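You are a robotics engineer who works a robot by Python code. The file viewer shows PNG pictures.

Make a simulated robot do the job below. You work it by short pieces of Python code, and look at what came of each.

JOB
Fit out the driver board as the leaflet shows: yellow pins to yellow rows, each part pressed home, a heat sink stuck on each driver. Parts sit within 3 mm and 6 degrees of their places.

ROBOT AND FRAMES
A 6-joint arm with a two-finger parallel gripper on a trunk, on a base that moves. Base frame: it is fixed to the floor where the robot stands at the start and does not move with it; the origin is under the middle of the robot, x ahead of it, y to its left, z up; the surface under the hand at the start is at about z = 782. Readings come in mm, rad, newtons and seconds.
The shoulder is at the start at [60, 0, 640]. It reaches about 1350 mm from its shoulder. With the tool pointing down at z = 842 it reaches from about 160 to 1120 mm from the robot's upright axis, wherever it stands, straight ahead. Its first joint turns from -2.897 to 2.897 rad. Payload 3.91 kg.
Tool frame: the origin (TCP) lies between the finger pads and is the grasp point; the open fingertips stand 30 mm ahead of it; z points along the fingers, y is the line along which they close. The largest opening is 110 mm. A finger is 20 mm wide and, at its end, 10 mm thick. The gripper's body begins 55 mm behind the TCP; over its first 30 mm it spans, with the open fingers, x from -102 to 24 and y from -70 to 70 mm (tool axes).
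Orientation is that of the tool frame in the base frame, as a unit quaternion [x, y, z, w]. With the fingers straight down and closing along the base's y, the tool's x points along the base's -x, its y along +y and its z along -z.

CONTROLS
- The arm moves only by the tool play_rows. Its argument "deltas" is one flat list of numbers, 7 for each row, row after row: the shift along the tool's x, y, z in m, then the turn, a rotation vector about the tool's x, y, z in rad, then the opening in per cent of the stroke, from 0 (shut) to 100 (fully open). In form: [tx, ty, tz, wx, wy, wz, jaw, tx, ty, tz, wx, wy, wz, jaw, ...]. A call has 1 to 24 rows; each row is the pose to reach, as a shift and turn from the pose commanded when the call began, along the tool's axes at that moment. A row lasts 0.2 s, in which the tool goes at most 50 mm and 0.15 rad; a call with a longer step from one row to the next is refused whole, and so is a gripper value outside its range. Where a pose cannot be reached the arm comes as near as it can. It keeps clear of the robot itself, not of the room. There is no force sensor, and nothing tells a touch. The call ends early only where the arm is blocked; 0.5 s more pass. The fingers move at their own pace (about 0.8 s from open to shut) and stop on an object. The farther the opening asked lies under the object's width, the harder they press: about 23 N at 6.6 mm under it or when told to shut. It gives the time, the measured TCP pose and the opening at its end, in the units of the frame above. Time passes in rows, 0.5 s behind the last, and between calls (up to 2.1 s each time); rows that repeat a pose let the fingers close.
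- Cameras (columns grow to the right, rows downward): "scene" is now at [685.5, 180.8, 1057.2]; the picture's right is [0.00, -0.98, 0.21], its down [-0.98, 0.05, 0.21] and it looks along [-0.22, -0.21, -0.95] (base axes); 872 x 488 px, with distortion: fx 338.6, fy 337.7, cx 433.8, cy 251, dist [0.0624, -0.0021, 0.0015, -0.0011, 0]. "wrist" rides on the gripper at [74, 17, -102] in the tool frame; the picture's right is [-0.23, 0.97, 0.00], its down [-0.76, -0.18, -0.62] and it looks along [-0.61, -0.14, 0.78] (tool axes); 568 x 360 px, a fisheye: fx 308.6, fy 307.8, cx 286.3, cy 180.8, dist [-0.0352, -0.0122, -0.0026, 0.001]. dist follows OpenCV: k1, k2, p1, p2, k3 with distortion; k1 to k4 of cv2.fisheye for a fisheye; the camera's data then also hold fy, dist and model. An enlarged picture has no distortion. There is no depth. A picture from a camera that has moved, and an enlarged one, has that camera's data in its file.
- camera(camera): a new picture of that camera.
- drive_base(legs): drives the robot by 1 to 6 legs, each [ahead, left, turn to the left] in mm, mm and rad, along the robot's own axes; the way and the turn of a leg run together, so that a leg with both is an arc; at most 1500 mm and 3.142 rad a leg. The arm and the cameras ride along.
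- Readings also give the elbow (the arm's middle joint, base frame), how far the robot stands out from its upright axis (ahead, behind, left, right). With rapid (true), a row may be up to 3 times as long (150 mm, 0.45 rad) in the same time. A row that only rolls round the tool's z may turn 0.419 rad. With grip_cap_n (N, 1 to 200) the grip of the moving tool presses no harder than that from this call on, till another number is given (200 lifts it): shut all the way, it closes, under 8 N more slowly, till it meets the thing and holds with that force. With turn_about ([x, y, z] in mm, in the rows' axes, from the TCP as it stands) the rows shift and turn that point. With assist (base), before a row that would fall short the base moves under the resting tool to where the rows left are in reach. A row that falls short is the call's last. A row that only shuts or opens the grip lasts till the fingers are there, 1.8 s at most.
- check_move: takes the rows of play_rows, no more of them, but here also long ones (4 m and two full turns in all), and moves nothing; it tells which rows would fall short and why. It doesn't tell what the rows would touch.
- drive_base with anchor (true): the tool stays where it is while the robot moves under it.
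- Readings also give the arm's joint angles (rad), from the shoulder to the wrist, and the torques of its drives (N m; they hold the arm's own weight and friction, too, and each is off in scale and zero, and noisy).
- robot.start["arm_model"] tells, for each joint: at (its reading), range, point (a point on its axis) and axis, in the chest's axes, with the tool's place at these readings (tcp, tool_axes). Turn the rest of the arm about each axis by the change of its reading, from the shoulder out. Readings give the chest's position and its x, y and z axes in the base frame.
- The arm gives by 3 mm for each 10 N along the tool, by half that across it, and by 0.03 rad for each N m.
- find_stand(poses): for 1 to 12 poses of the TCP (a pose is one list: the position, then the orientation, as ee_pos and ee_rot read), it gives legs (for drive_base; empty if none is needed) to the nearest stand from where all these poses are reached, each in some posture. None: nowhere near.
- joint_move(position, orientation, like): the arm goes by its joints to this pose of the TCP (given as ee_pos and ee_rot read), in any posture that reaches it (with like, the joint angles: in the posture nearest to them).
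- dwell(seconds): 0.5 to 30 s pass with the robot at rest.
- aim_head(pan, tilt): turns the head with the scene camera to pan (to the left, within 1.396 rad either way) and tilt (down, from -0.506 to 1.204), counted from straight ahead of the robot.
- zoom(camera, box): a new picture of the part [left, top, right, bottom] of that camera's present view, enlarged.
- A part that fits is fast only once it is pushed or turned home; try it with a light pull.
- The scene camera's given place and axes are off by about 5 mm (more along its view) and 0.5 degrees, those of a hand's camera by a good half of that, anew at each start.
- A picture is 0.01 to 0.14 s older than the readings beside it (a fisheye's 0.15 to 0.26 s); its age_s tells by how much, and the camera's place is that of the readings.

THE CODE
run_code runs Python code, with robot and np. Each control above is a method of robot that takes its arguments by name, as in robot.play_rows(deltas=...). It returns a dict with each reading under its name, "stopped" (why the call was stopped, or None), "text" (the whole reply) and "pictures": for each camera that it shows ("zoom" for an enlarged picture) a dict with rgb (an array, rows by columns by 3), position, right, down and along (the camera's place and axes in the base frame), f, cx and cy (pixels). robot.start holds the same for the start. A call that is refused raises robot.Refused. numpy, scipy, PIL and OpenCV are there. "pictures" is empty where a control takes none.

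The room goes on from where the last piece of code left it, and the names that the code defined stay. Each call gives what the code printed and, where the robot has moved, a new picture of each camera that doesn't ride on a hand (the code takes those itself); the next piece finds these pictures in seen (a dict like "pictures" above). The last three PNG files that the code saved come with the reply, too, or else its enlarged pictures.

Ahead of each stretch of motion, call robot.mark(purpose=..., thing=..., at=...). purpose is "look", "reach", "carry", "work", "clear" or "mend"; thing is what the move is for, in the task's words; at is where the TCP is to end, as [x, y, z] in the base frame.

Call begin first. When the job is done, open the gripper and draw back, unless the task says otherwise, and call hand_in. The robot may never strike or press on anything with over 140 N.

Request:
begin()

```text
The code runs in /workdir/runs/start0.
t: 0.0
ee_pos: [595.9, 201.3, 1021.1]
ee_rot: [0.0, 1.0, -0.001, 0.0]
finger_gap: 110.0
joint angles: [-0.36, -0.044, 0.0, 1.707, 0.0, 1.475, 0.36]
joint torques: [-0.44, -22.17, -1.26, -27.2, -0.07, 0.05, -0.03]
elbow: [78.3, 7.3, 1233.2]
robot x, y, heading: [-0.1, -1.5, -0.004]
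stands out: [716.0, 305.0, 305.0, 305.0]
chest position: [61.2, 1.1, 638.9]
chest axes: [[1.0, 0.0, -0.0027], [0.0, 1.0, -0.0007], [0.0027, 0.0007, 1.0]]
head pan, tilt: [-0.211, 0.22]
at 0 s; pictures: scene
```

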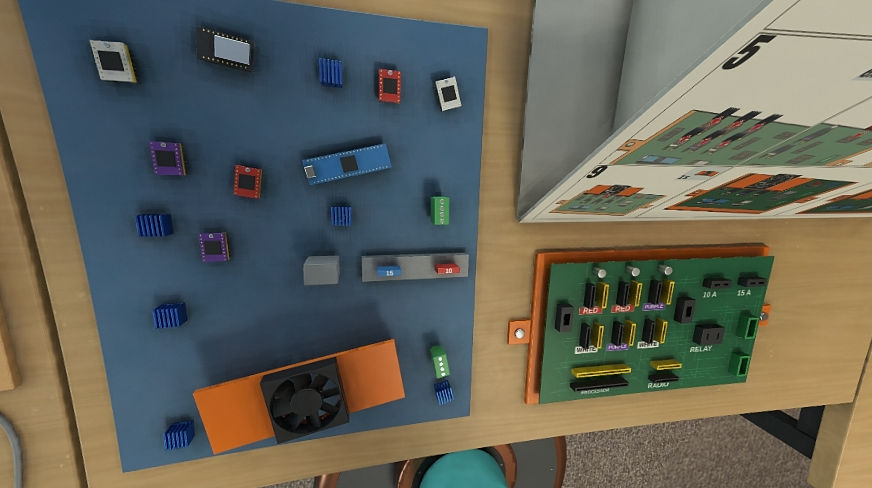

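```python
import json
s=robot.start
for k,v in s.items():
    if k!='pictures': print(k, v)
for k,v in s['pictures'].items():
    print(k,{a:(b if a!='rgb' else b.shape) for a,b in v.items()})
from PIL import Image
r=robot.camera(camera='wrist')
print(r['text'])
p=r['pictures']['wrist']
print({a:(b if a!='rgb' else b.shape) for a,b in p.items()})
Image.fromarray(p['rgb']).resize((1136,720),Image.LANCZOS).save('wrist0.png')
r=robot.zoom(camera='scene',box=[520,0,872,240])
print(r['text'])
p=r['pictures']['zoom']
print({a:(b if a!='rgb' else b.shape) for a,b in p.items()})
Image.fromarray(p['rgb']).save('z0.png')
```

```text
stopped None
text t: 0.0
ee_pos: [595.9, 201.3, 1021.1]
ee_rot: [0.0, 1.0, -0.001, 0.0]
finger_gap: 110.0
joint angles: [-0.36, -0.044, 0.0, 1.707, 0.0, 1.475, 0.36]
joint torques: [-0.44, -22.17, -1.26, -27.2, -0.07, 0.05, -0.03]
elbow: [78.3, 7.3, 1233.2]
robot x, y, heading: [-0.1, -1.5, -0.004]
stands out: [716.0, 305.0, 305.0, 305.0]
chest position: [61.2, 1.1, 638.9]
chest axes: [[1.0, 0.0, -0.0027], [0.0, 1.0, -0.0007], [0.0027, 0.0007, 1.0]]
head pan, tilt: [-0.211, 0.22]
t 0.0
ee_pos [595.9, 201.3, 1021.1]
ee_rot [0.0, 1.0, -0.001, 0.0]
finger_gap 110.0
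joint angles [-0.36, -0.044, 0.0, 1.707, 0.0, 1.475, 0.36]
joint torques [-0.44, -22.17, -1.26, -27.2, -0.07, 0.05, -0.03]
elbow [78.3, 7.3, 1233.2]
robot x, y, heading [-0.1, -1.5, -0.004]
stands out [716.0, 305.0, 305.0, 305.0]
chest position [61.2, 1.1, 638.9]
chest axes [[1.0, 0.0, -0.0027], [0.0, 1.0, -0.0007], [0.0027, 0.0007, 1.0]]
head pan, tilt [-0.211, 0.22]
arm_model {'at': [-0.35954, -0.04311, 0.0, 1.70763, -0.0007, 1.47533, 0.35936], 'range': [[-2.86234, 2.86234], [-1.46608, 2.05949], [0.0, 0.0], [0.03491, 2.56563], [-2.86234, 2.86234], [-2.00713, 2.00713], [-3.00197, 3.00197]], 'point': [[-1.3, -0.3, -149.3], [-1.7, -0.4, 0.7], [-9.4, -3.2, 178.3], [16.0, 6.4, 595.0], [183.1, 69.3, 625.1], [530.0, 199.7, 591.3], [530.3, 199.7, 521.3]], 'axis': [[0.0027, 0.0007, -1.0], [-0.3518, 0.9361, -0.0003], [0.0, 0.0, 0.0], [-0.3518, 0.9361, -0.0003], [0.9322, 0.3504, -0.0908], [-0.3519, 0.936, -0.001], [0.0046, 0.0007, -1.0]], 'slides': [False, False, False, False, False, False, False], 'tcp': [530.9, 199.8, 386.3], 'tool_axes': [[-1.0, -0.0002, -0.0046], [-0.0002, 1.0, 0.0007], [0.0046, 0.0007, -1.0]]}
scene {'position': array([ 685.5,  180.8, 1057.2]), 'right': array([ 4.000e-04, -9.775e-01,  2.108e-01]), 'down': array([-0.9757,  0.0459,  0.2143]), 'along': array([-0.2191, -0.2058, -0.9538]), 'f': 338.6, 'cx': 433.8, 'cy': 251.0, 'fy': 337.7, 'dist': array([ 0.0624, -0.0021,  0.0015, -0.0011,  0.    ]), 'model': 'radial', 'age_s': 0.043, 'rgb': (488, 872, 3)}
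wrist {'position': array([ 523.8,  218.9, 1122.9]), 'right': array([ 0.2266,  0.974 , -0.0013]), 'down': array([ 0.7619, -0.1764,  0.6233]), 'along': array([ 0.6069, -0.1423, -0.782 ]), 'f': 308.6, 'cx': 286.3, 'cy': 180.8, 'fy': 307.8, 'dist': array([-0.0352, -0.0122, -0.0026,  0.001 ]), 'model': 'fisheye', 'age_s': 0.181, 'rgb': (360, 568, 3)}
taken
{'position': array([ 523.8,  218.9, 1122.9]), 'right': array([ 0.2266,  0.974 , -0.0013]), 'down': array([ 0.7619, -0.1764,  0.6233]), 'along': array([ 0.6069, -0.1423, -0.782 ]), 'f': 308.6, 'cx': 286.3, 'cy': 180.8, 'fy': 307.8, 'dist': array([-0.0352, -0.0122, -0.0026,  0.001 ]), 'model': 'fisheye', 'age_s': 0.181, 'rgb': (360, 568, 3)}
2.09 times; it has an f, cx and cy of its own
{'position': array([ 685.5,  180.8, 1057.2]), 'right': array([ 4.000e-04, -9.775e-01,  2.108e-01]), 'down': array([-0.9757,  0.0459,  0.2143]), 'along': array([-0.2191, -0.2058, -0.9538]), 'f': 707.8, 'cx': -49.8, 'cy': 509.9, 'age_s': 0.043, 'rgb': (487, 872, 3)}
at 0 s; pictures: wrist0.png, z0.png
```

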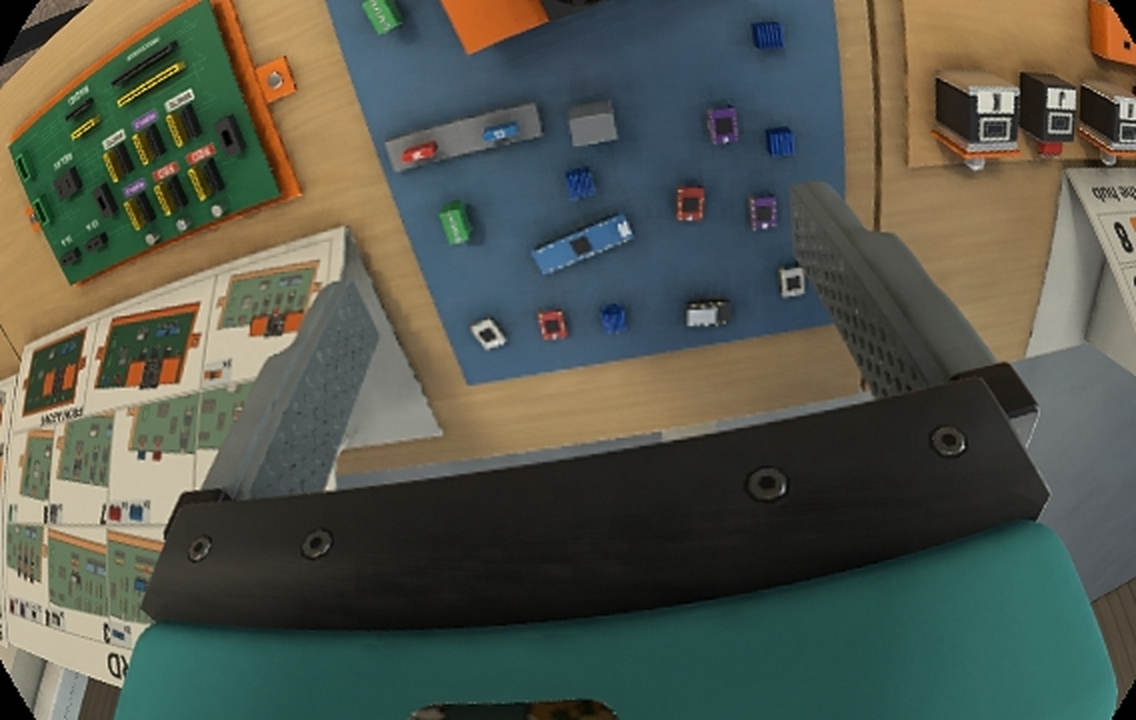

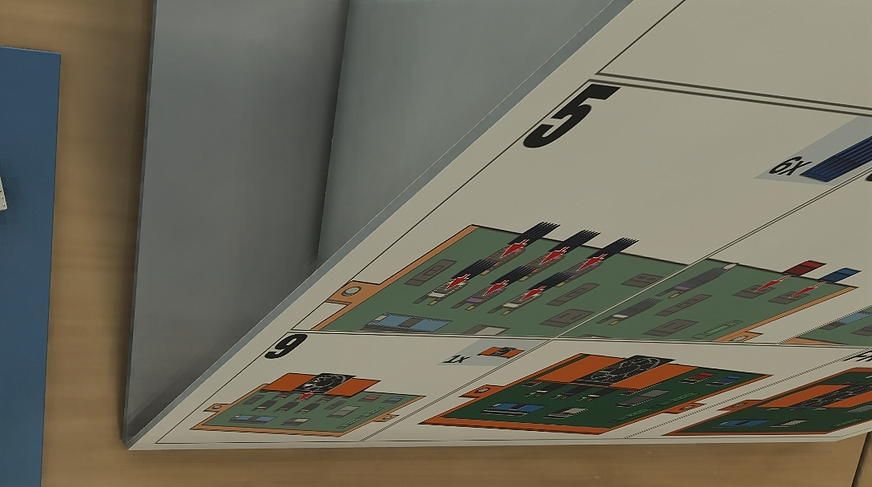

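```python
def zoom(cam,box,name=None,rot=0):
    r=robot.zoom(camera=cam,box=box)
    p=r['pictures']['zoom']
    if name:
        im=Image.fromarray(p['rgb'])
        if rot: im=im.rotate(rot,expand=True)
        im.save(name)
    return p
p=zoom('wrist',[0,100,190,360],'z1.png',180)
print({a:(b if a!='rgb' else b.shape) for a,b in p.items()})
p=zoom('scene',[500,230,790,420],'z2.png')
p=zoom('scene',[60,10,300,145],'z3.png')
```

```text
{'position': array([ 523.8,  218.9, 1122.9]), 'right': array([ 0.2266,  0.974 , -0.0013]), 'down': array([ 0.7619, -0.1764,  0.6233]), 'along': array([ 0.6069, -0.1423, -0.782 ]), 'f': 219.9, 'cx': 471.2, 'cy': 96.4, 'age_s': 0.181, 'rgb': (568, 568, 3)}
at 0 s; pictures: z1.png, z2.png, z3.png
```

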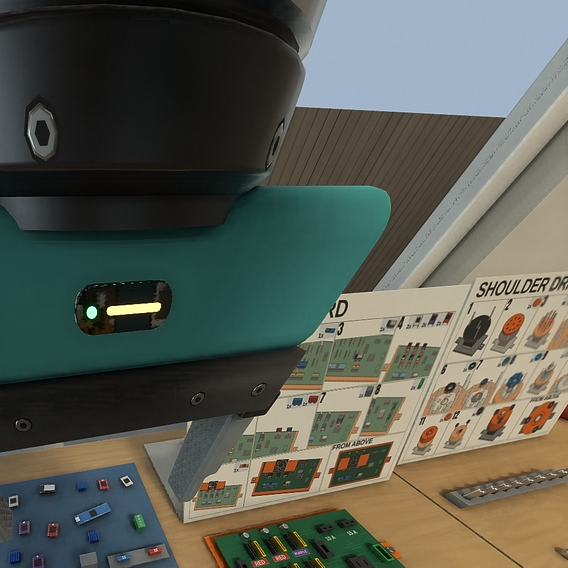

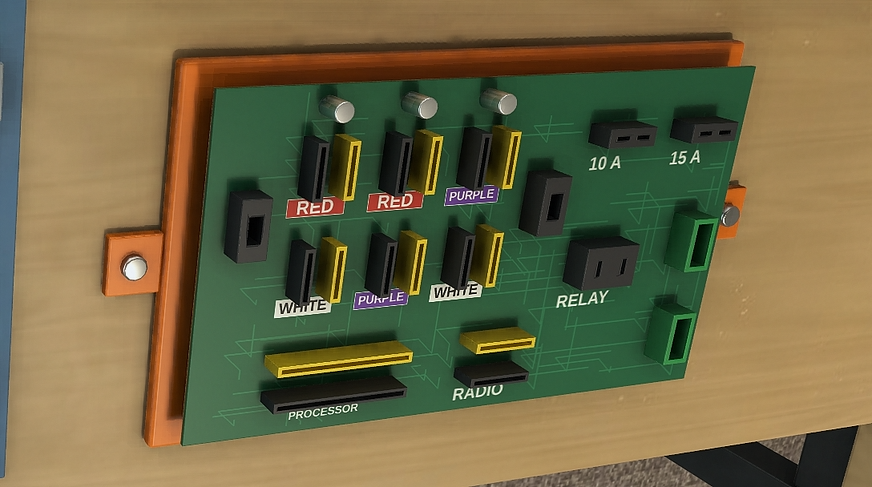

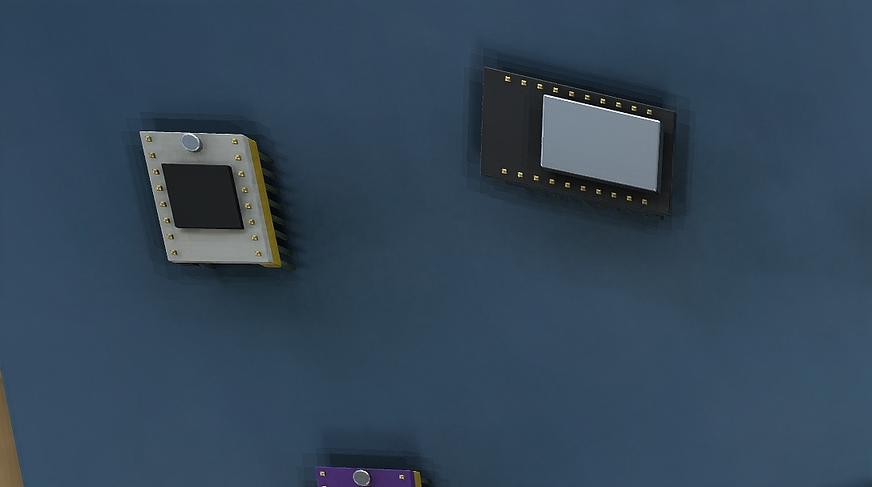

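```python
robot.mark(purpose='look',thing='leaflet',at=[595.9,201.3,1021.1])
r=robot.aim_head(pan=-0.6,tilt=-0.2)
print(r['text'])
for k,p in r['pictures'].items():
    print(k,{a:(b if a!='rgb' else b.shape) for a,b in p.items()})
```

```text
t: 1.3
ee_pos: [595.9, 201.0, 1020.9]
ee_rot: [0.0, 1.0, -0.002, -0.001]
finger_gap: 110.0
joint angles: [-0.36, -0.044, 0.0, 1.709, -0.002, 1.477, 0.36]
joint torques: [-0.37, -22.05, -1.66, -27.1, -0.03, 0.08, -0.04]
elbow: [78.3, 7.3, 1233.2]
robot x, y, heading: [-0.1, -1.5, -0.004]
stands out: [739.0, 305.0, 305.0, 305.0]
chest position: [61.2, 1.1, 638.9]
chest axes: [[1.0, 0.0, -0.0027], [0.0, 1.0, -0.0007], [0.0027, 0.0007, 1.0]]
head pan, tilt: [-0.602, -0.199]
at 1 s; pictures: scene
```

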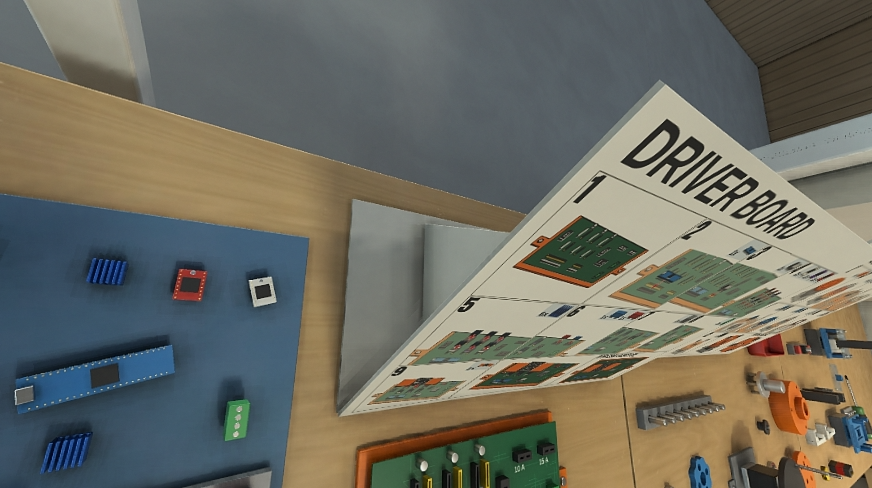

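```python
p=seen['scene']
print({a:(b if a!='rgb' else b.shape) for a,b in p.items()})
S1=p
zs=[]
for i,b in enumerate([[480,160,700,290],[640,200,872,330],[380,280,620,420]]):
    zs.append(zoom('scene',b,f'z{i}.png'))
```

```text
{'position': array([ 724.7,  151.8, 1079.9]), 'right': array([ 0.0012, -0.8236,  0.5672]), 'down': array([-0.9805, -0.1125, -0.1613]), 'along': array([ 0.1967, -0.5559, -0.8076]), 'f': 338.6, 'cx': 433.8, 'cy': 251.0, 'fy': 337.7, 'dist': array([ 0.0624, -0.0021,  0.0015, -0.0011,  0.    ]), 'model': 'radial', 'age_s': 0.021, 'rgb': (488, 872, 3)}
at 1 s; pictures: z0.png, z1.png, z2.png
```

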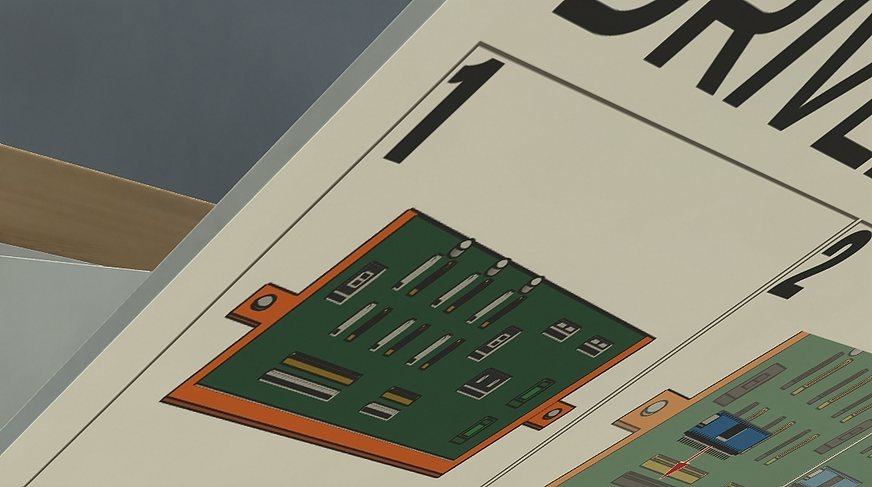

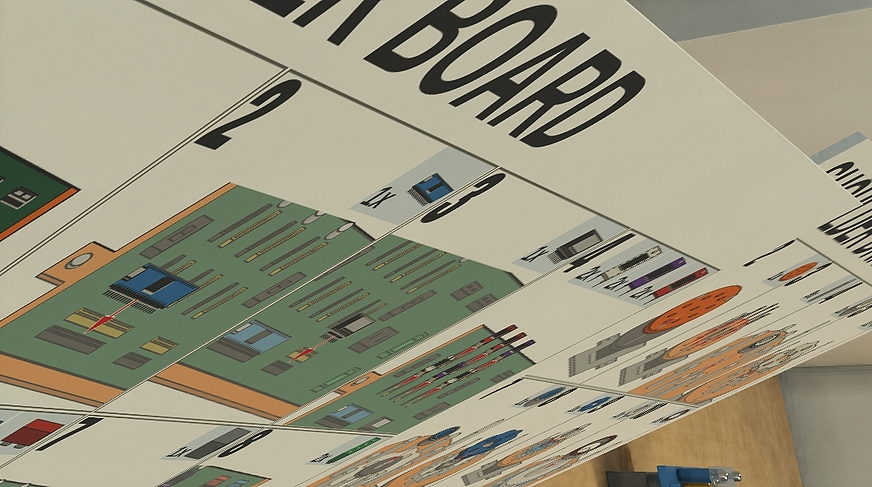

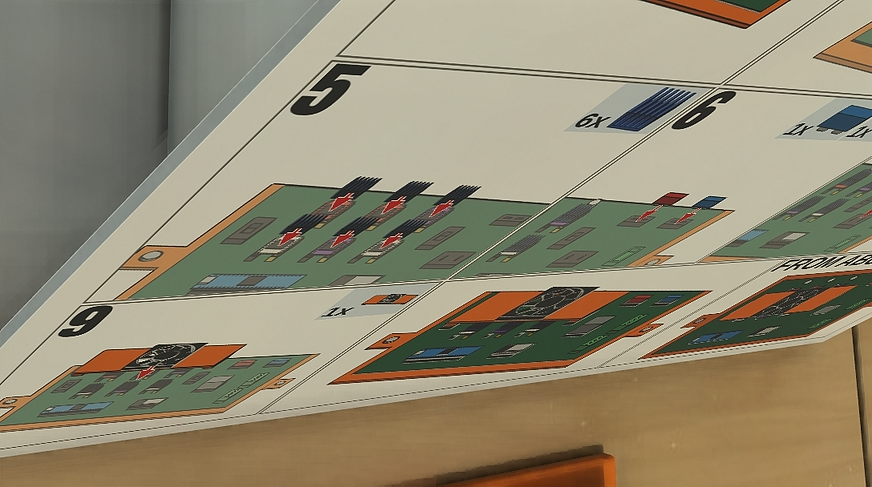

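```python
import cv2
from scipy.spatial.transform import Rotation as Rot
S0=robot.start['pictures']['scene']; W0=robot.start['pictures']['wrist']
def axes(p): return np.stack([p['right'],p['down'],p['along']],1).astype(float)
def Kof(p): return np.array([[p['f'],0,p['cx']],[0,p.get('fy',p['f']),p['cy']],[0,0,1.]])
def orth(R):
    u,s,vt=np.linalg.svd(R); return u@vt
def ray(p,uv):
    uv=np.array(uv,float).reshape(-1,1,2)
    m=p.get('model')
    if m=='fisheye': n=cv2.fisheye.undistortPoints(uv,Kof(p),np.array(p['dist'],float)).reshape(-1,2)
    elif m=='radial': n=cv2.undistortPoints(uv,Kof(p),np.array(p['dist'],float)).reshape(-1,2)
    else: n=(uv.reshape(-1,2)-[p['cx'],p['cy']])/[p['f'],p.get('fy',p['f'])]
    d=np.c_[n,np.ones(len(n))]@orth(axes(p)).T
    return d/np.linalg.norm(d,axis=1)[:,None]
def proj(p,X):
    X=np.array(X,float).reshape(-1,3)
    c=(X-p['position'])@orth(axes(p))
    m=p.get('model')
    if m=='fisheye':
        r=np.hypot(c[:,0],c[:,1])+1e-12; th=np.arctan2(r,c[:,2]); k=p['dist']
        td=th*(1+k[0]*th**2+k[1]*th**4+k[2]*th**6+k[3]*th**8)
        n=c[:,:2]*(td/r)[:,None]
    else:
        n=c[:,:2]/np.maximum(c[:,2:3],1e-6)
        if m=='radial':
            k1,k2,p1,p2,k3=p['dist']; x,y=n.T; r2=x*x+y*y; g=1+k1*r2+k2*r2**2+k3*r2**3
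            n=np.c_[x*g+2*p1*x*y+p2*(r2+2*x*x), y*g+p1*(r2+2*y*y)+2*p2*x*y]
    return n*[p['f'],p.get('fy',p['f'])]+[p['cx'],p['cy']]
def onz(p,uv,z):
    d=ray(p,uv); o=np.array(p['position'],float)
    return o+d*((z-o[2])/d[:,2])[:,None]
def tri(obs):
    A=np.zeros((3,3));b=np.zeros(3);L=[]
    for p,uv in obs:
        d=ray(p,uv)[0];o=np.array(p['position'],float);M=np.eye(3)-np.outer(d,d);A+=M;b+=M@o;L.append((M,o))
    X=np.linalg.solve(A,b)
    return X,[np.linalg.norm(M@(X-o)) for M,o in L]
np.set_printoptions(precision=2,suppress=True,linewidth=160)
print(tri([(S0,(521,222)),(S1,(341,415)),(W0,(172.5,114))]))
print(onz(S1,[(341,415),(622,372)],782))
print(ray(S1,[(661,80)]))
print('mat',onz(S0,[(487,29),(470,416),(123,471)],782), onz(S1,[(309,239)],782), onz(W0,[(234,192)],782))
print('board', onz(S0,[(551,264),(774,256),(746,381),(539,403)],795))
```

```text
(array([646.86,  42.34, 785.14]), [np.float64(2.368261784654063), np.float64(1.5037860070921758), np.float64(0.9561669723477897)])
[[ 647.15   40.15  782.  ]
 [ 647.22 -406.25  782.  ]]
[[ 0.53 -0.8  -0.28]]
mat [[791.43  80.59 782.  ]
 [457.03  85.53 782.  ]
 [462.98 361.54 782.  ]] [[792.89  77.63 782.  ]] [[791.57  77.09 782.  ]]
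board [[ 608.58   18.56  795.  ]
 [ 604.63 -217.47  795.  ]
 [ 467.69 -215.87  795.  ]
 [ 471.12   21.11  795.  ]]
at 1 s; pictures: none, as the robot has not moved
```

```python
d=ray(S1,[(661,80)])[0]; o=S1['position']; TL=o+d*((40-o[1])/d[1]); print(TL)
BL=onz(S1,[(341,415)],783)[0]
ev=(BL-TL); Hh=np.linalg.norm(ev); ev/=Hh; eu=np.array([0,-1.,0]); print(Hh,ev)
def mosaic(pics,O,eu,ev,W,H,s):
    uu,vv=np.meshgrid(np.arange(int(W*s))/s,np.arange(int(H*s))/s)
    X=O+uu[...,None]*eu+vv[...,None]*ev
    out=np.zeros(uu.shape+(3,),np.uint8); best=np.zeros(uu.shape)
    for p in pics:
        q=proj(p,X.reshape(-1,3)).reshape(uu.shape+(2,)).astype(np.float32)
        h,w=p['rgb'].shape[:2]
        ok=(q[...,0]>=1)&(q[...,0]<w-2)&(q[...,1]>=1)&(q[...,1]<h-2)&(p['f']>best)
        im=cv2.remap(p['rgb'],q[...,0],q[...,1],cv2.INTER_CUBIC)
        out[ok]=im[ok]; best[ok]=p['f']
    return out
LZ=[]
for x0 in range(340,872,110):
    for y0 in range(150,420,65):
        b=[min(x0,872-140),y0,min(x0,872-140)+140,y0+78]
        LZ.append(zoom('scene',b))
m=mosaic([S1]+LZ,TL,eu,ev,450,Hh,4)
Image.fromarray(m).save('leaf.png')
```

```text
[ 797.89   40.   1040.83]
298.52933641113617 [-0.5   0.   -0.86]
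at 1 s; pictures: leaf.png
```

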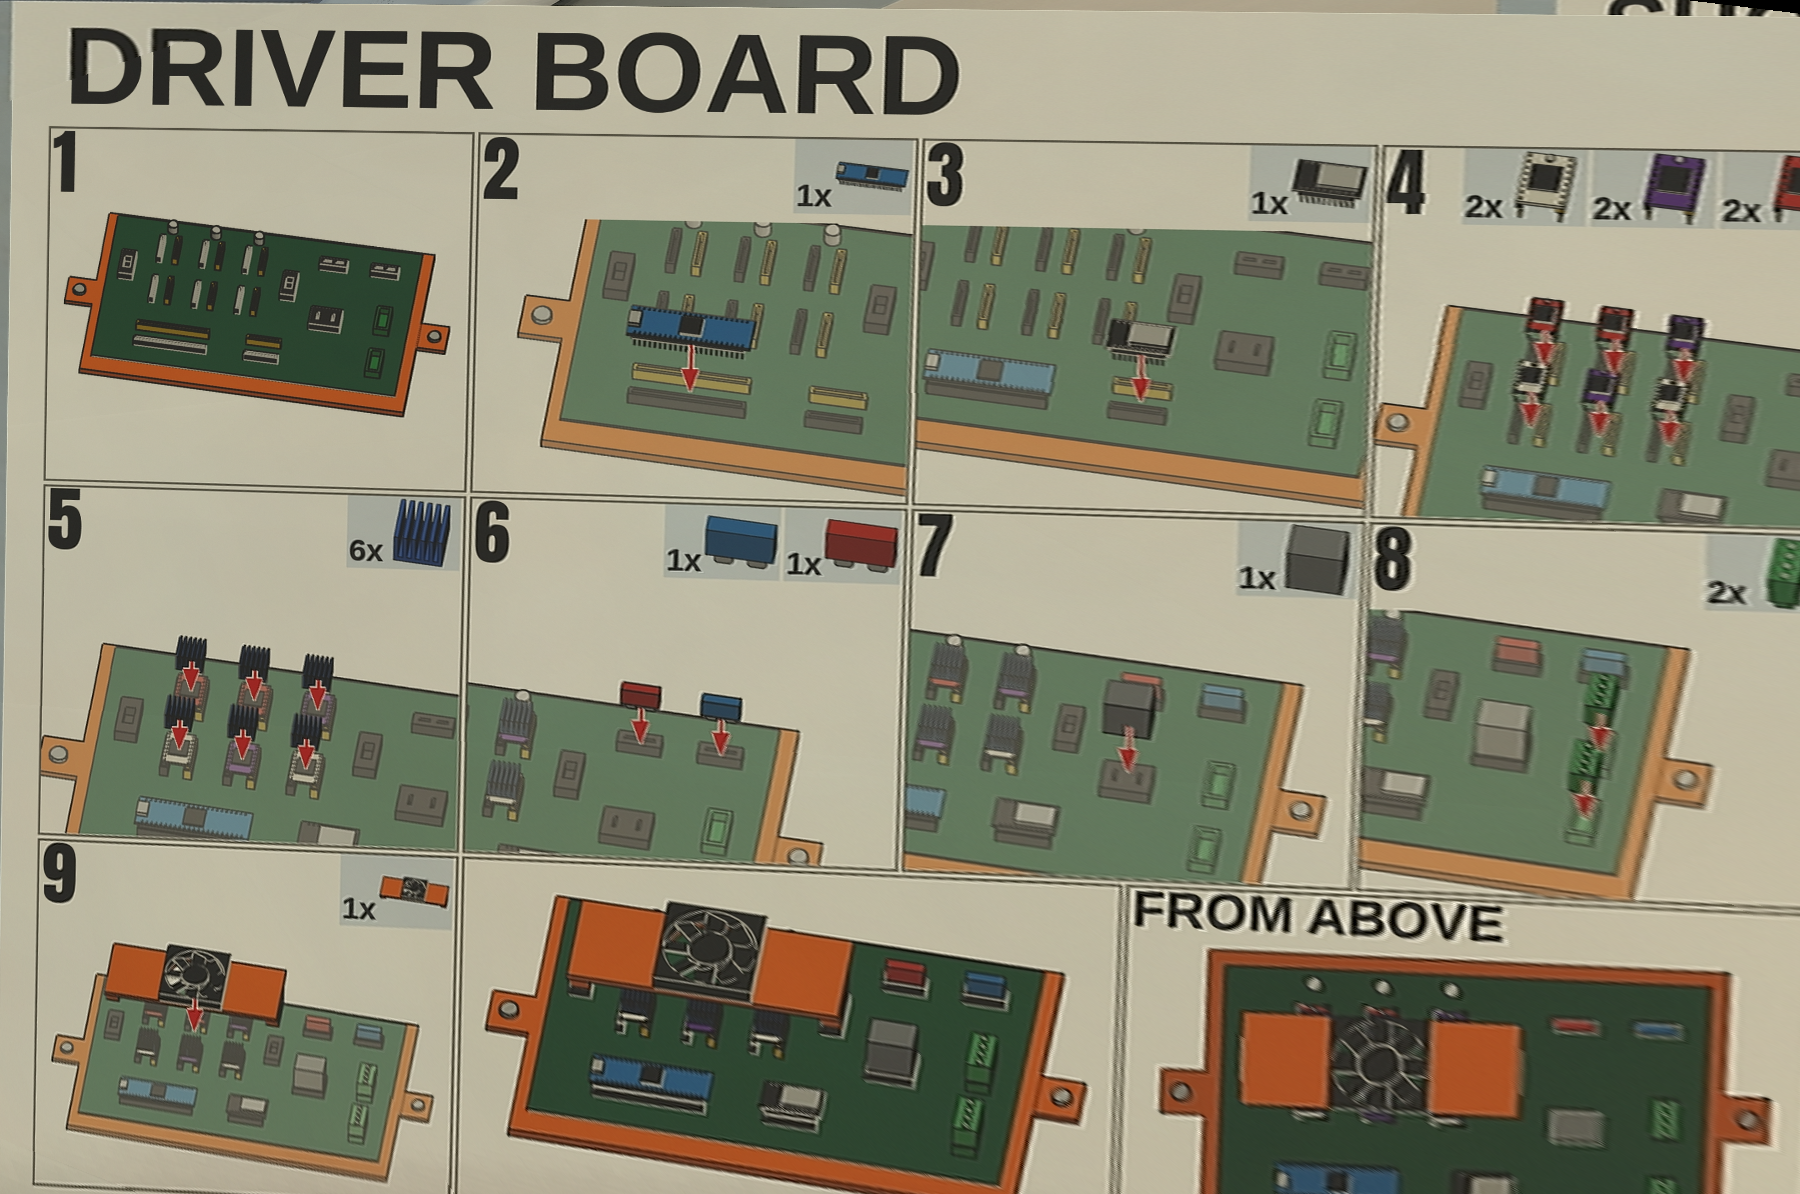

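```python
m=mosaic([S1]+LZ,TL+eu*220+ev*30,eu,ev,270,300,6)
Image.fromarray(m).save('leafR.png')
m=mosaic([S1]+LZ,TL+eu*5+ev*30,eu,ev,230,185,7)
Image.fromarray(m).save('leafL.png')
m=mosaic([S1]+LZ,TL+eu*5+ev*205,eu,ev,290,110,6)
Image.fromarray(m).save('leafB.png')
```

```text
at 1 s; pictures: leafR.png, leafL.png, leafB.png
```

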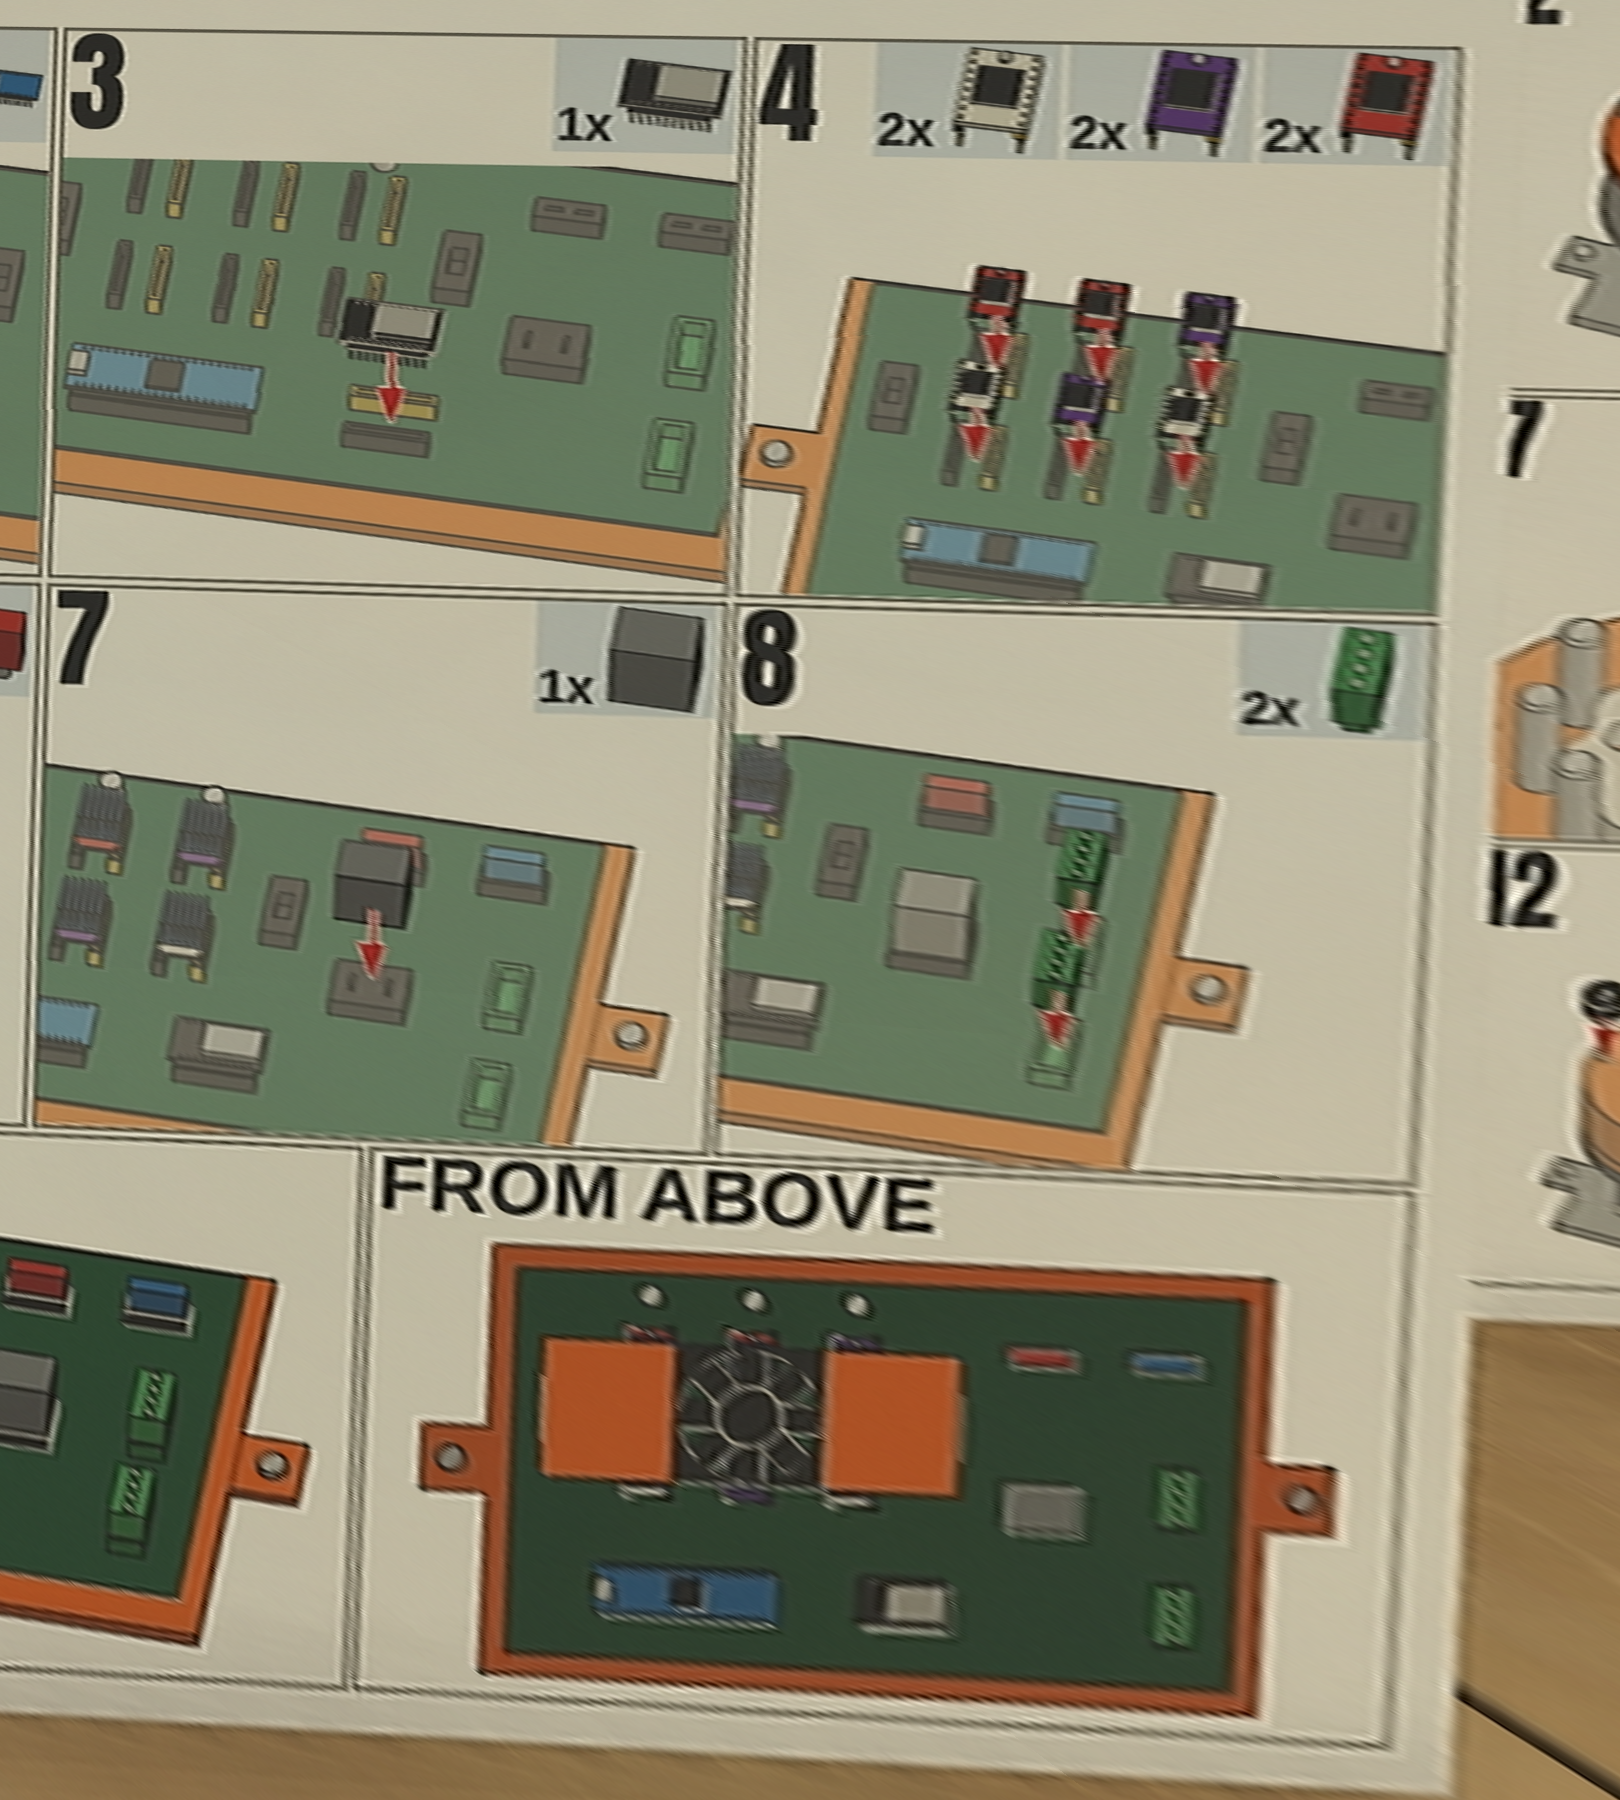

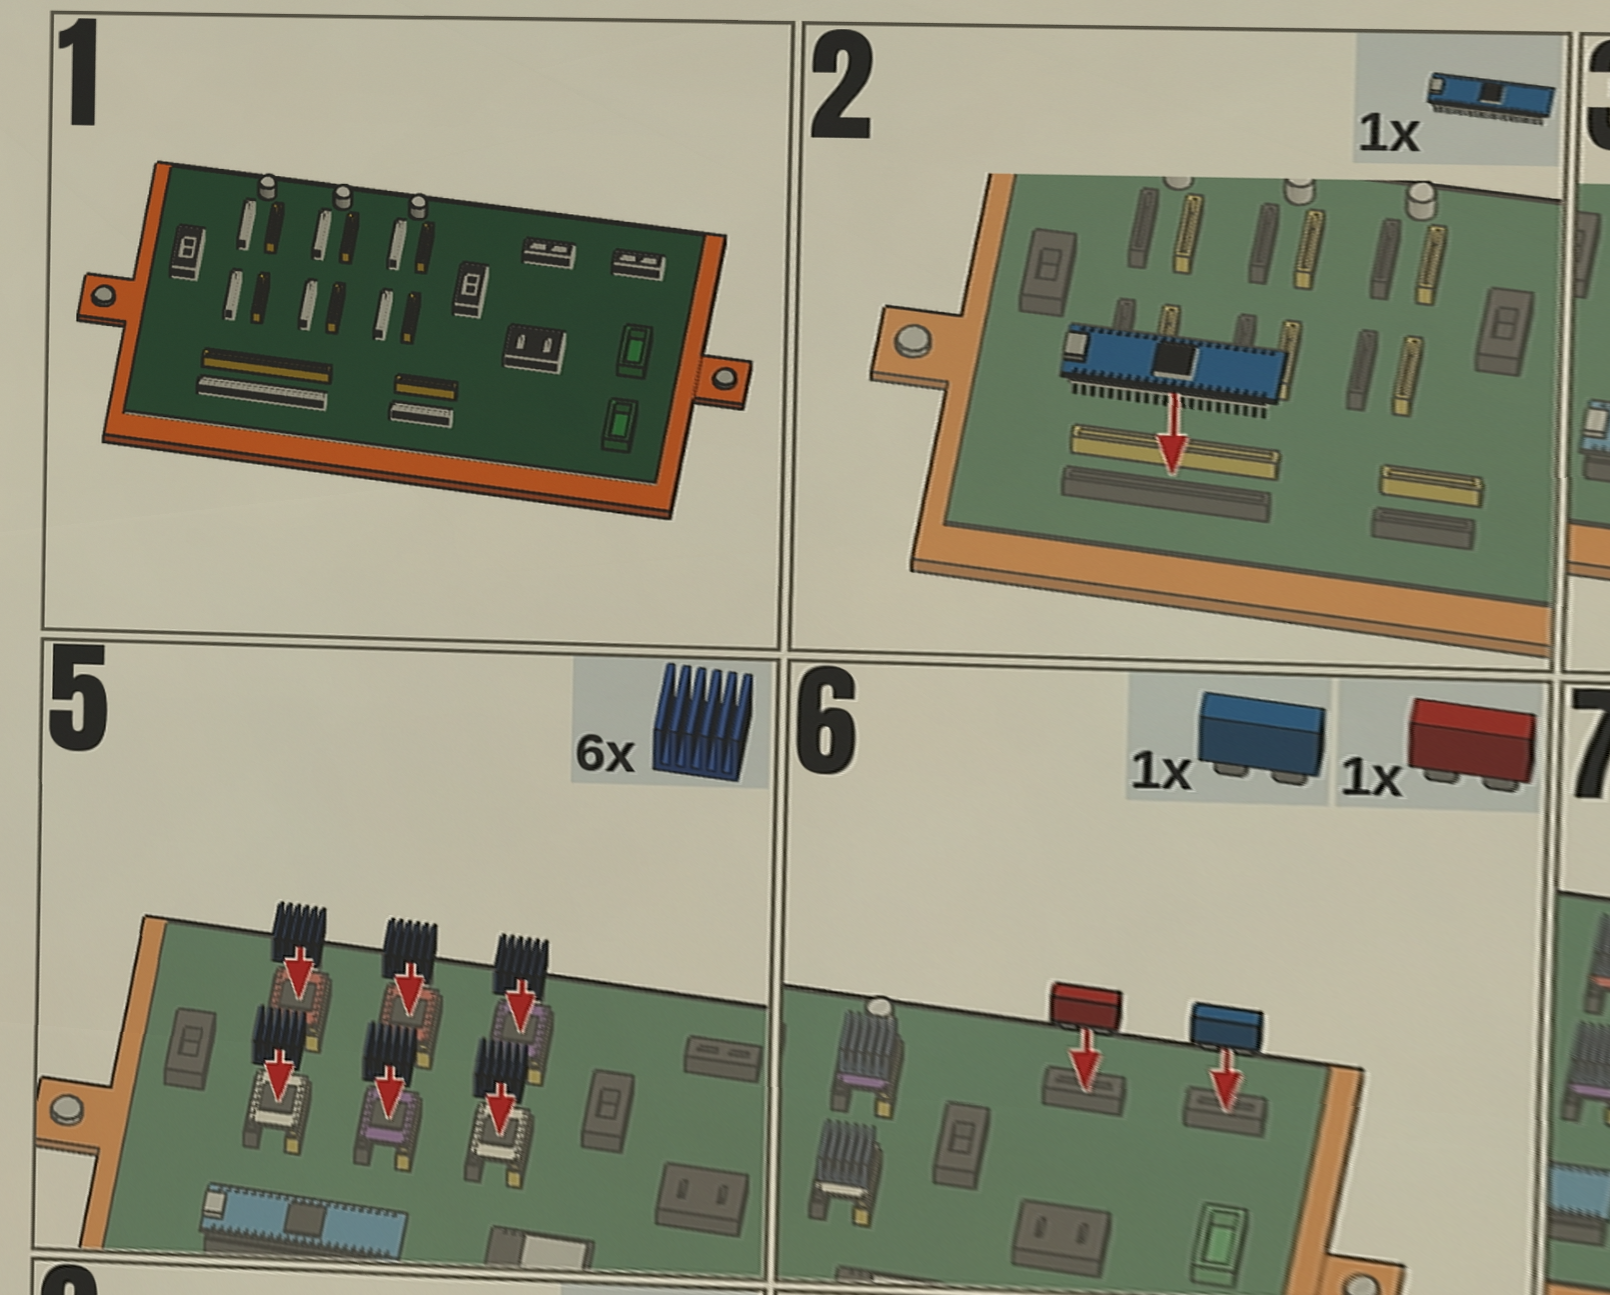

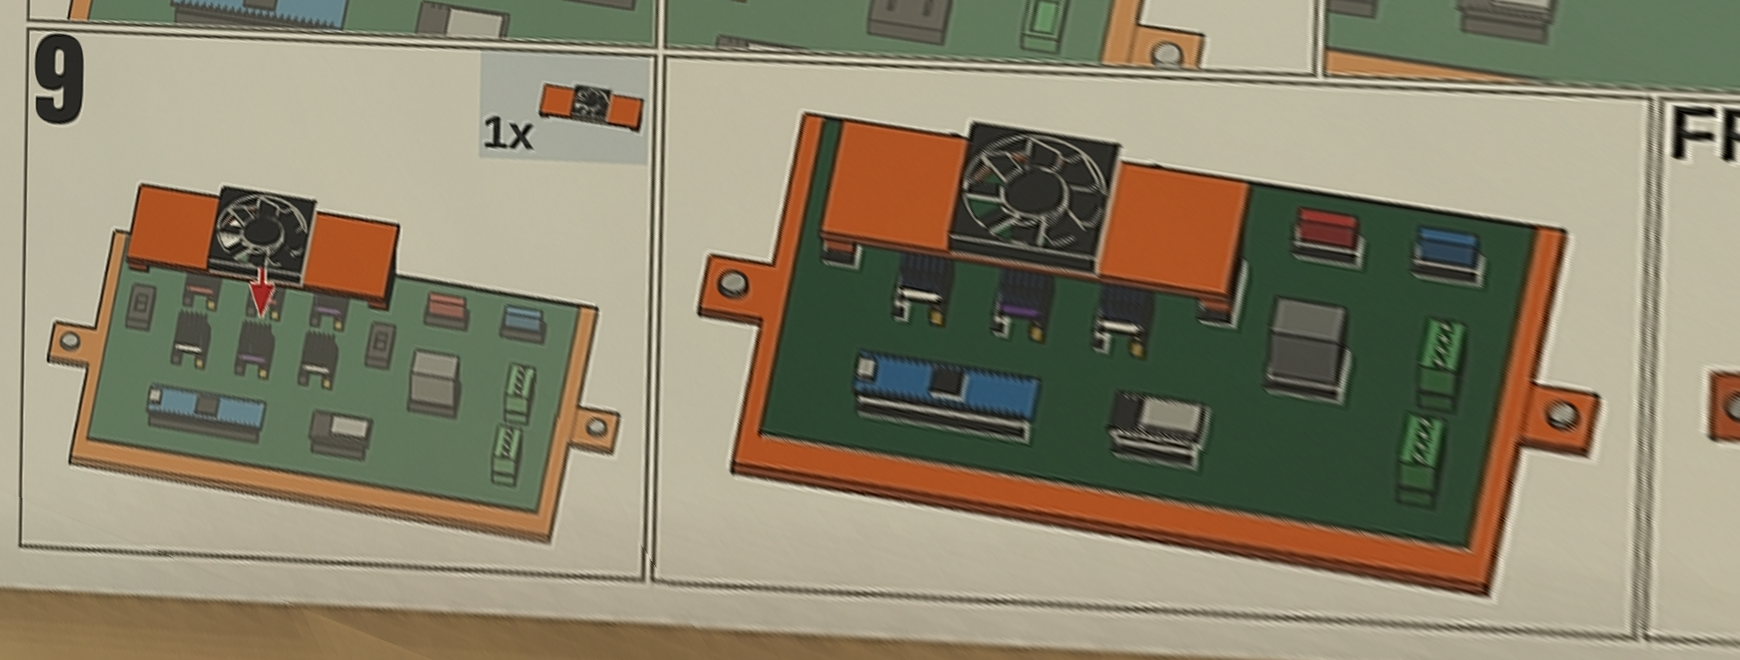

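```python
def tiles(cam,x0,y0,x1,y1,w,h,ov=0.15):
    W,H=(872,488) if cam=='scene' else (568,360)
    nx=max(1,int(np.ceil((x1-x0-w)/(w*(1-ov))))+1); ny=max(1,int(np.ceil((y1-y0-h)/(h*(1-ov))))+1)
    out=[]
    for xa in np.linspace(x0,max(x0,x1-w),nx):
        for ya in np.linspace(y0,max(y0,y1-h),ny):
            xa_=int(min(max(xa,0),W-w)); ya_=int(min(max(ya,0),H-h))
            out.append(zoom(cam,[xa_,ya_,xa_+w,ya_+h]))
    return out
T1=tiles('scene',0,230,310,488,145,81)+tiles('scene',350,400,580,488,145,81)
print(len(T1),T1[0]['f'])
robot.mark(purpose='look',thing='parts and driver board',at=[595.9,201.3,1021.1])
r=robot.aim_head(pan=-0.21,tilt=0.25)
print(r['text'])
S2=robot.camera(camera='scene')['pictures']['scene']
print({a:(b if a!='rgb' else b.shape) for a,b in S2.items()})
W2=robot.camera(camera='wrist')['pictures']['wrist']
print({a:(b if a!='rgb' else b.shape) for a,b in W2.items()})
```

```text
16 2122.7
t: 2.6
ee_pos: [595.9, 201.0, 1020.9]
ee_rot: [0.0, 1.0, -0.002, -0.001]
finger_gap: 110.0
joint angles: [-0.36, -0.044, 0.0, 1.709, -0.002, 1.477, 0.36]
joint torques: [-0.27, -22.3, -1.49, -27.25, -0.04, 0.08, -0.06]
elbow: [78.3, 7.3, 1233.2]
robot x, y, heading: [-0.1, -1.5, -0.004]
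stands out: [716.0, 305.0, 305.0, 305.0]
chest position: [61.2, 1.1, 638.9]
chest axes: [[1.0, 0.0, -0.0027], [0.0, 1.0, -0.0007], [0.0027, 0.0007, 1.0]]
head pan, tilt: [-0.209, 0.251]
{'position': array([ 682.6,  180.7, 1056.8]), 'right': array([ 0.  , -0.98,  0.21]), 'down': array([-0.97,  0.05,  0.24]), 'along': array([-0.25, -0.2 , -0.95]), 'f': 338.6, 'cx': 433.8, 'cy': 251.0, 'fy': 337.7, 'dist': array([ 0.06, -0.  ,  0.  , -0.  ,  0.  ]), 'model': 'radial', 'age_s': 0.019, 'rgb': (488, 872, 3)}
{'position': array([ 523.9,  218.6, 1122.7]), 'right': array([ 0.23,  0.97, -0.  ]), 'down': array([ 0.76, -0.18,  0.62]), 'along': array([ 0.61, -0.14, -0.78]), 'f': 308.6, 'cx': 286.3, 'cy': 180.8, 'fy': 307.8, 'dist': array([-0.04, -0.01, -0.  ,  0.  ]), 'model': 'fisheye', 'age_s': 0.19, 'rgb': (360, 568, 3)}
at 3 s; pictures: scene, 050_zoom.png, 051_zoom.png, 052_zoom.png
```

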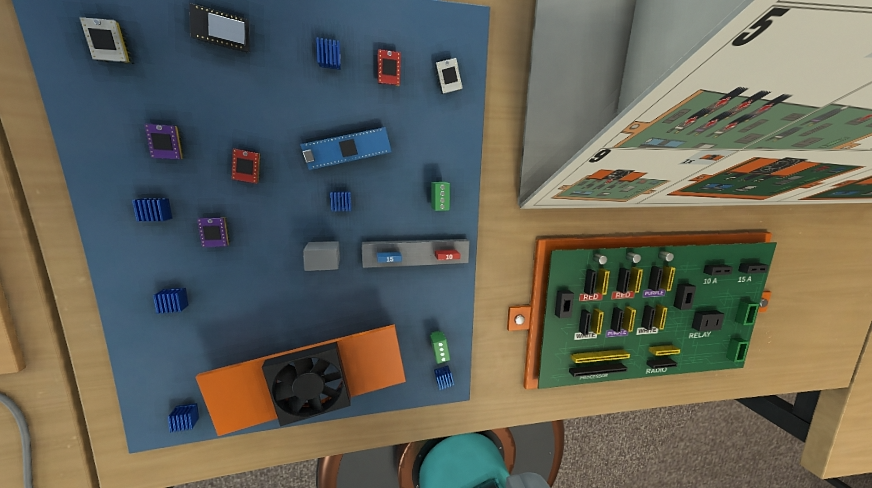

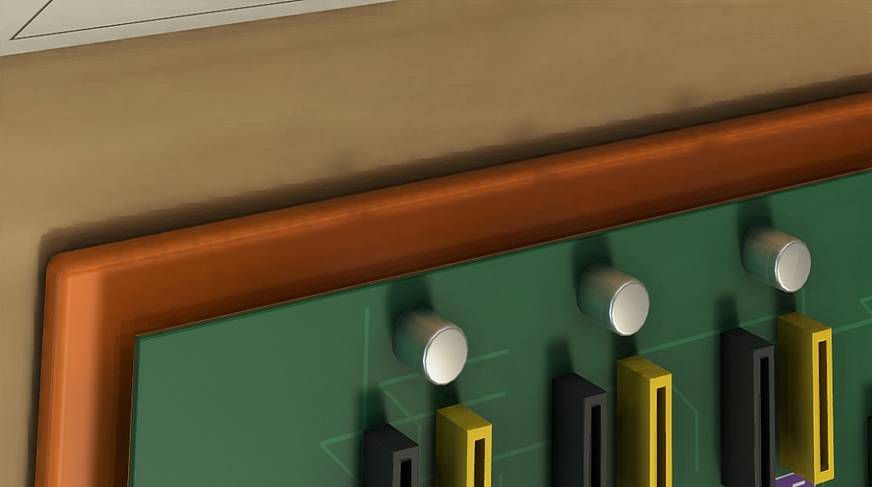

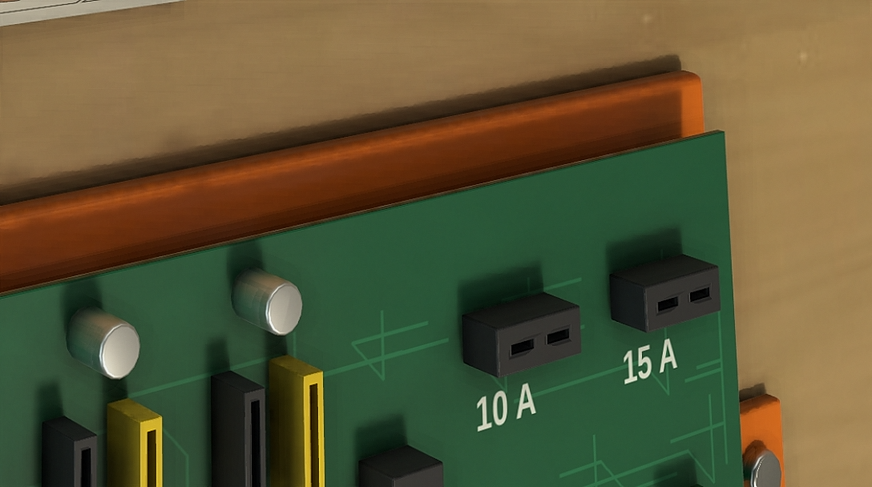

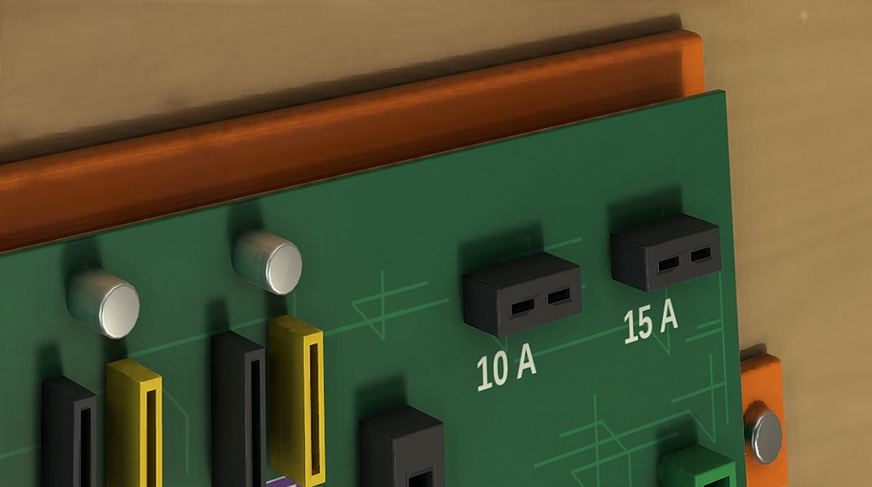

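```python
np.set_printoptions(precision=3,suppress=True,linewidth=170)
A=[];b=[]
for p in (S0,S1,S2):
    A.append(np.c_[np.eye(3),orth(axes(p))]); b.append(p['position'])
x,res,rk,sv=np.linalg.lstsq(np.vstack(A),np.concatenate(b),rcond=None); print(x,res,sv)
T2=tiles('scene',70,0,480,455,145,81)+tiles('scene',500,225,780,395,145,81)
TW2=tiles('wrist',0,0,420,190,95,60)
print(len(T2),len(TW2),TW2[10]['f'])
def top(pics,x0,x1,y0,y1,z,s):
    # picture: up = +x, left = +y
    return mosaic(pics,np.array([x1,y1,z],float),np.array([0,-1.,0]),np.array([-1.,0,0]),y1-y0,x1-x0,s)
Image.fromarray(top([S2]+T2,450,800,70,380,790,5)).save('mat.png')
Image.fromarray(top([S2]+T2,460,630,-230,50,806,6)).save('board.png')
Image.fromarray(top([W2]+TW2,460,630,-230,50,806,6)).save('boardW.png')
```

```text
[ 672.477  190.894 1156.048  -10.906  -34.488   93.503] [0.043] [2.449 2.426 2.426 0.335 0.335 0.01 ]
37 24 1480.1
at 3 s; pictures: mat.png, board.png, boardW.png
```

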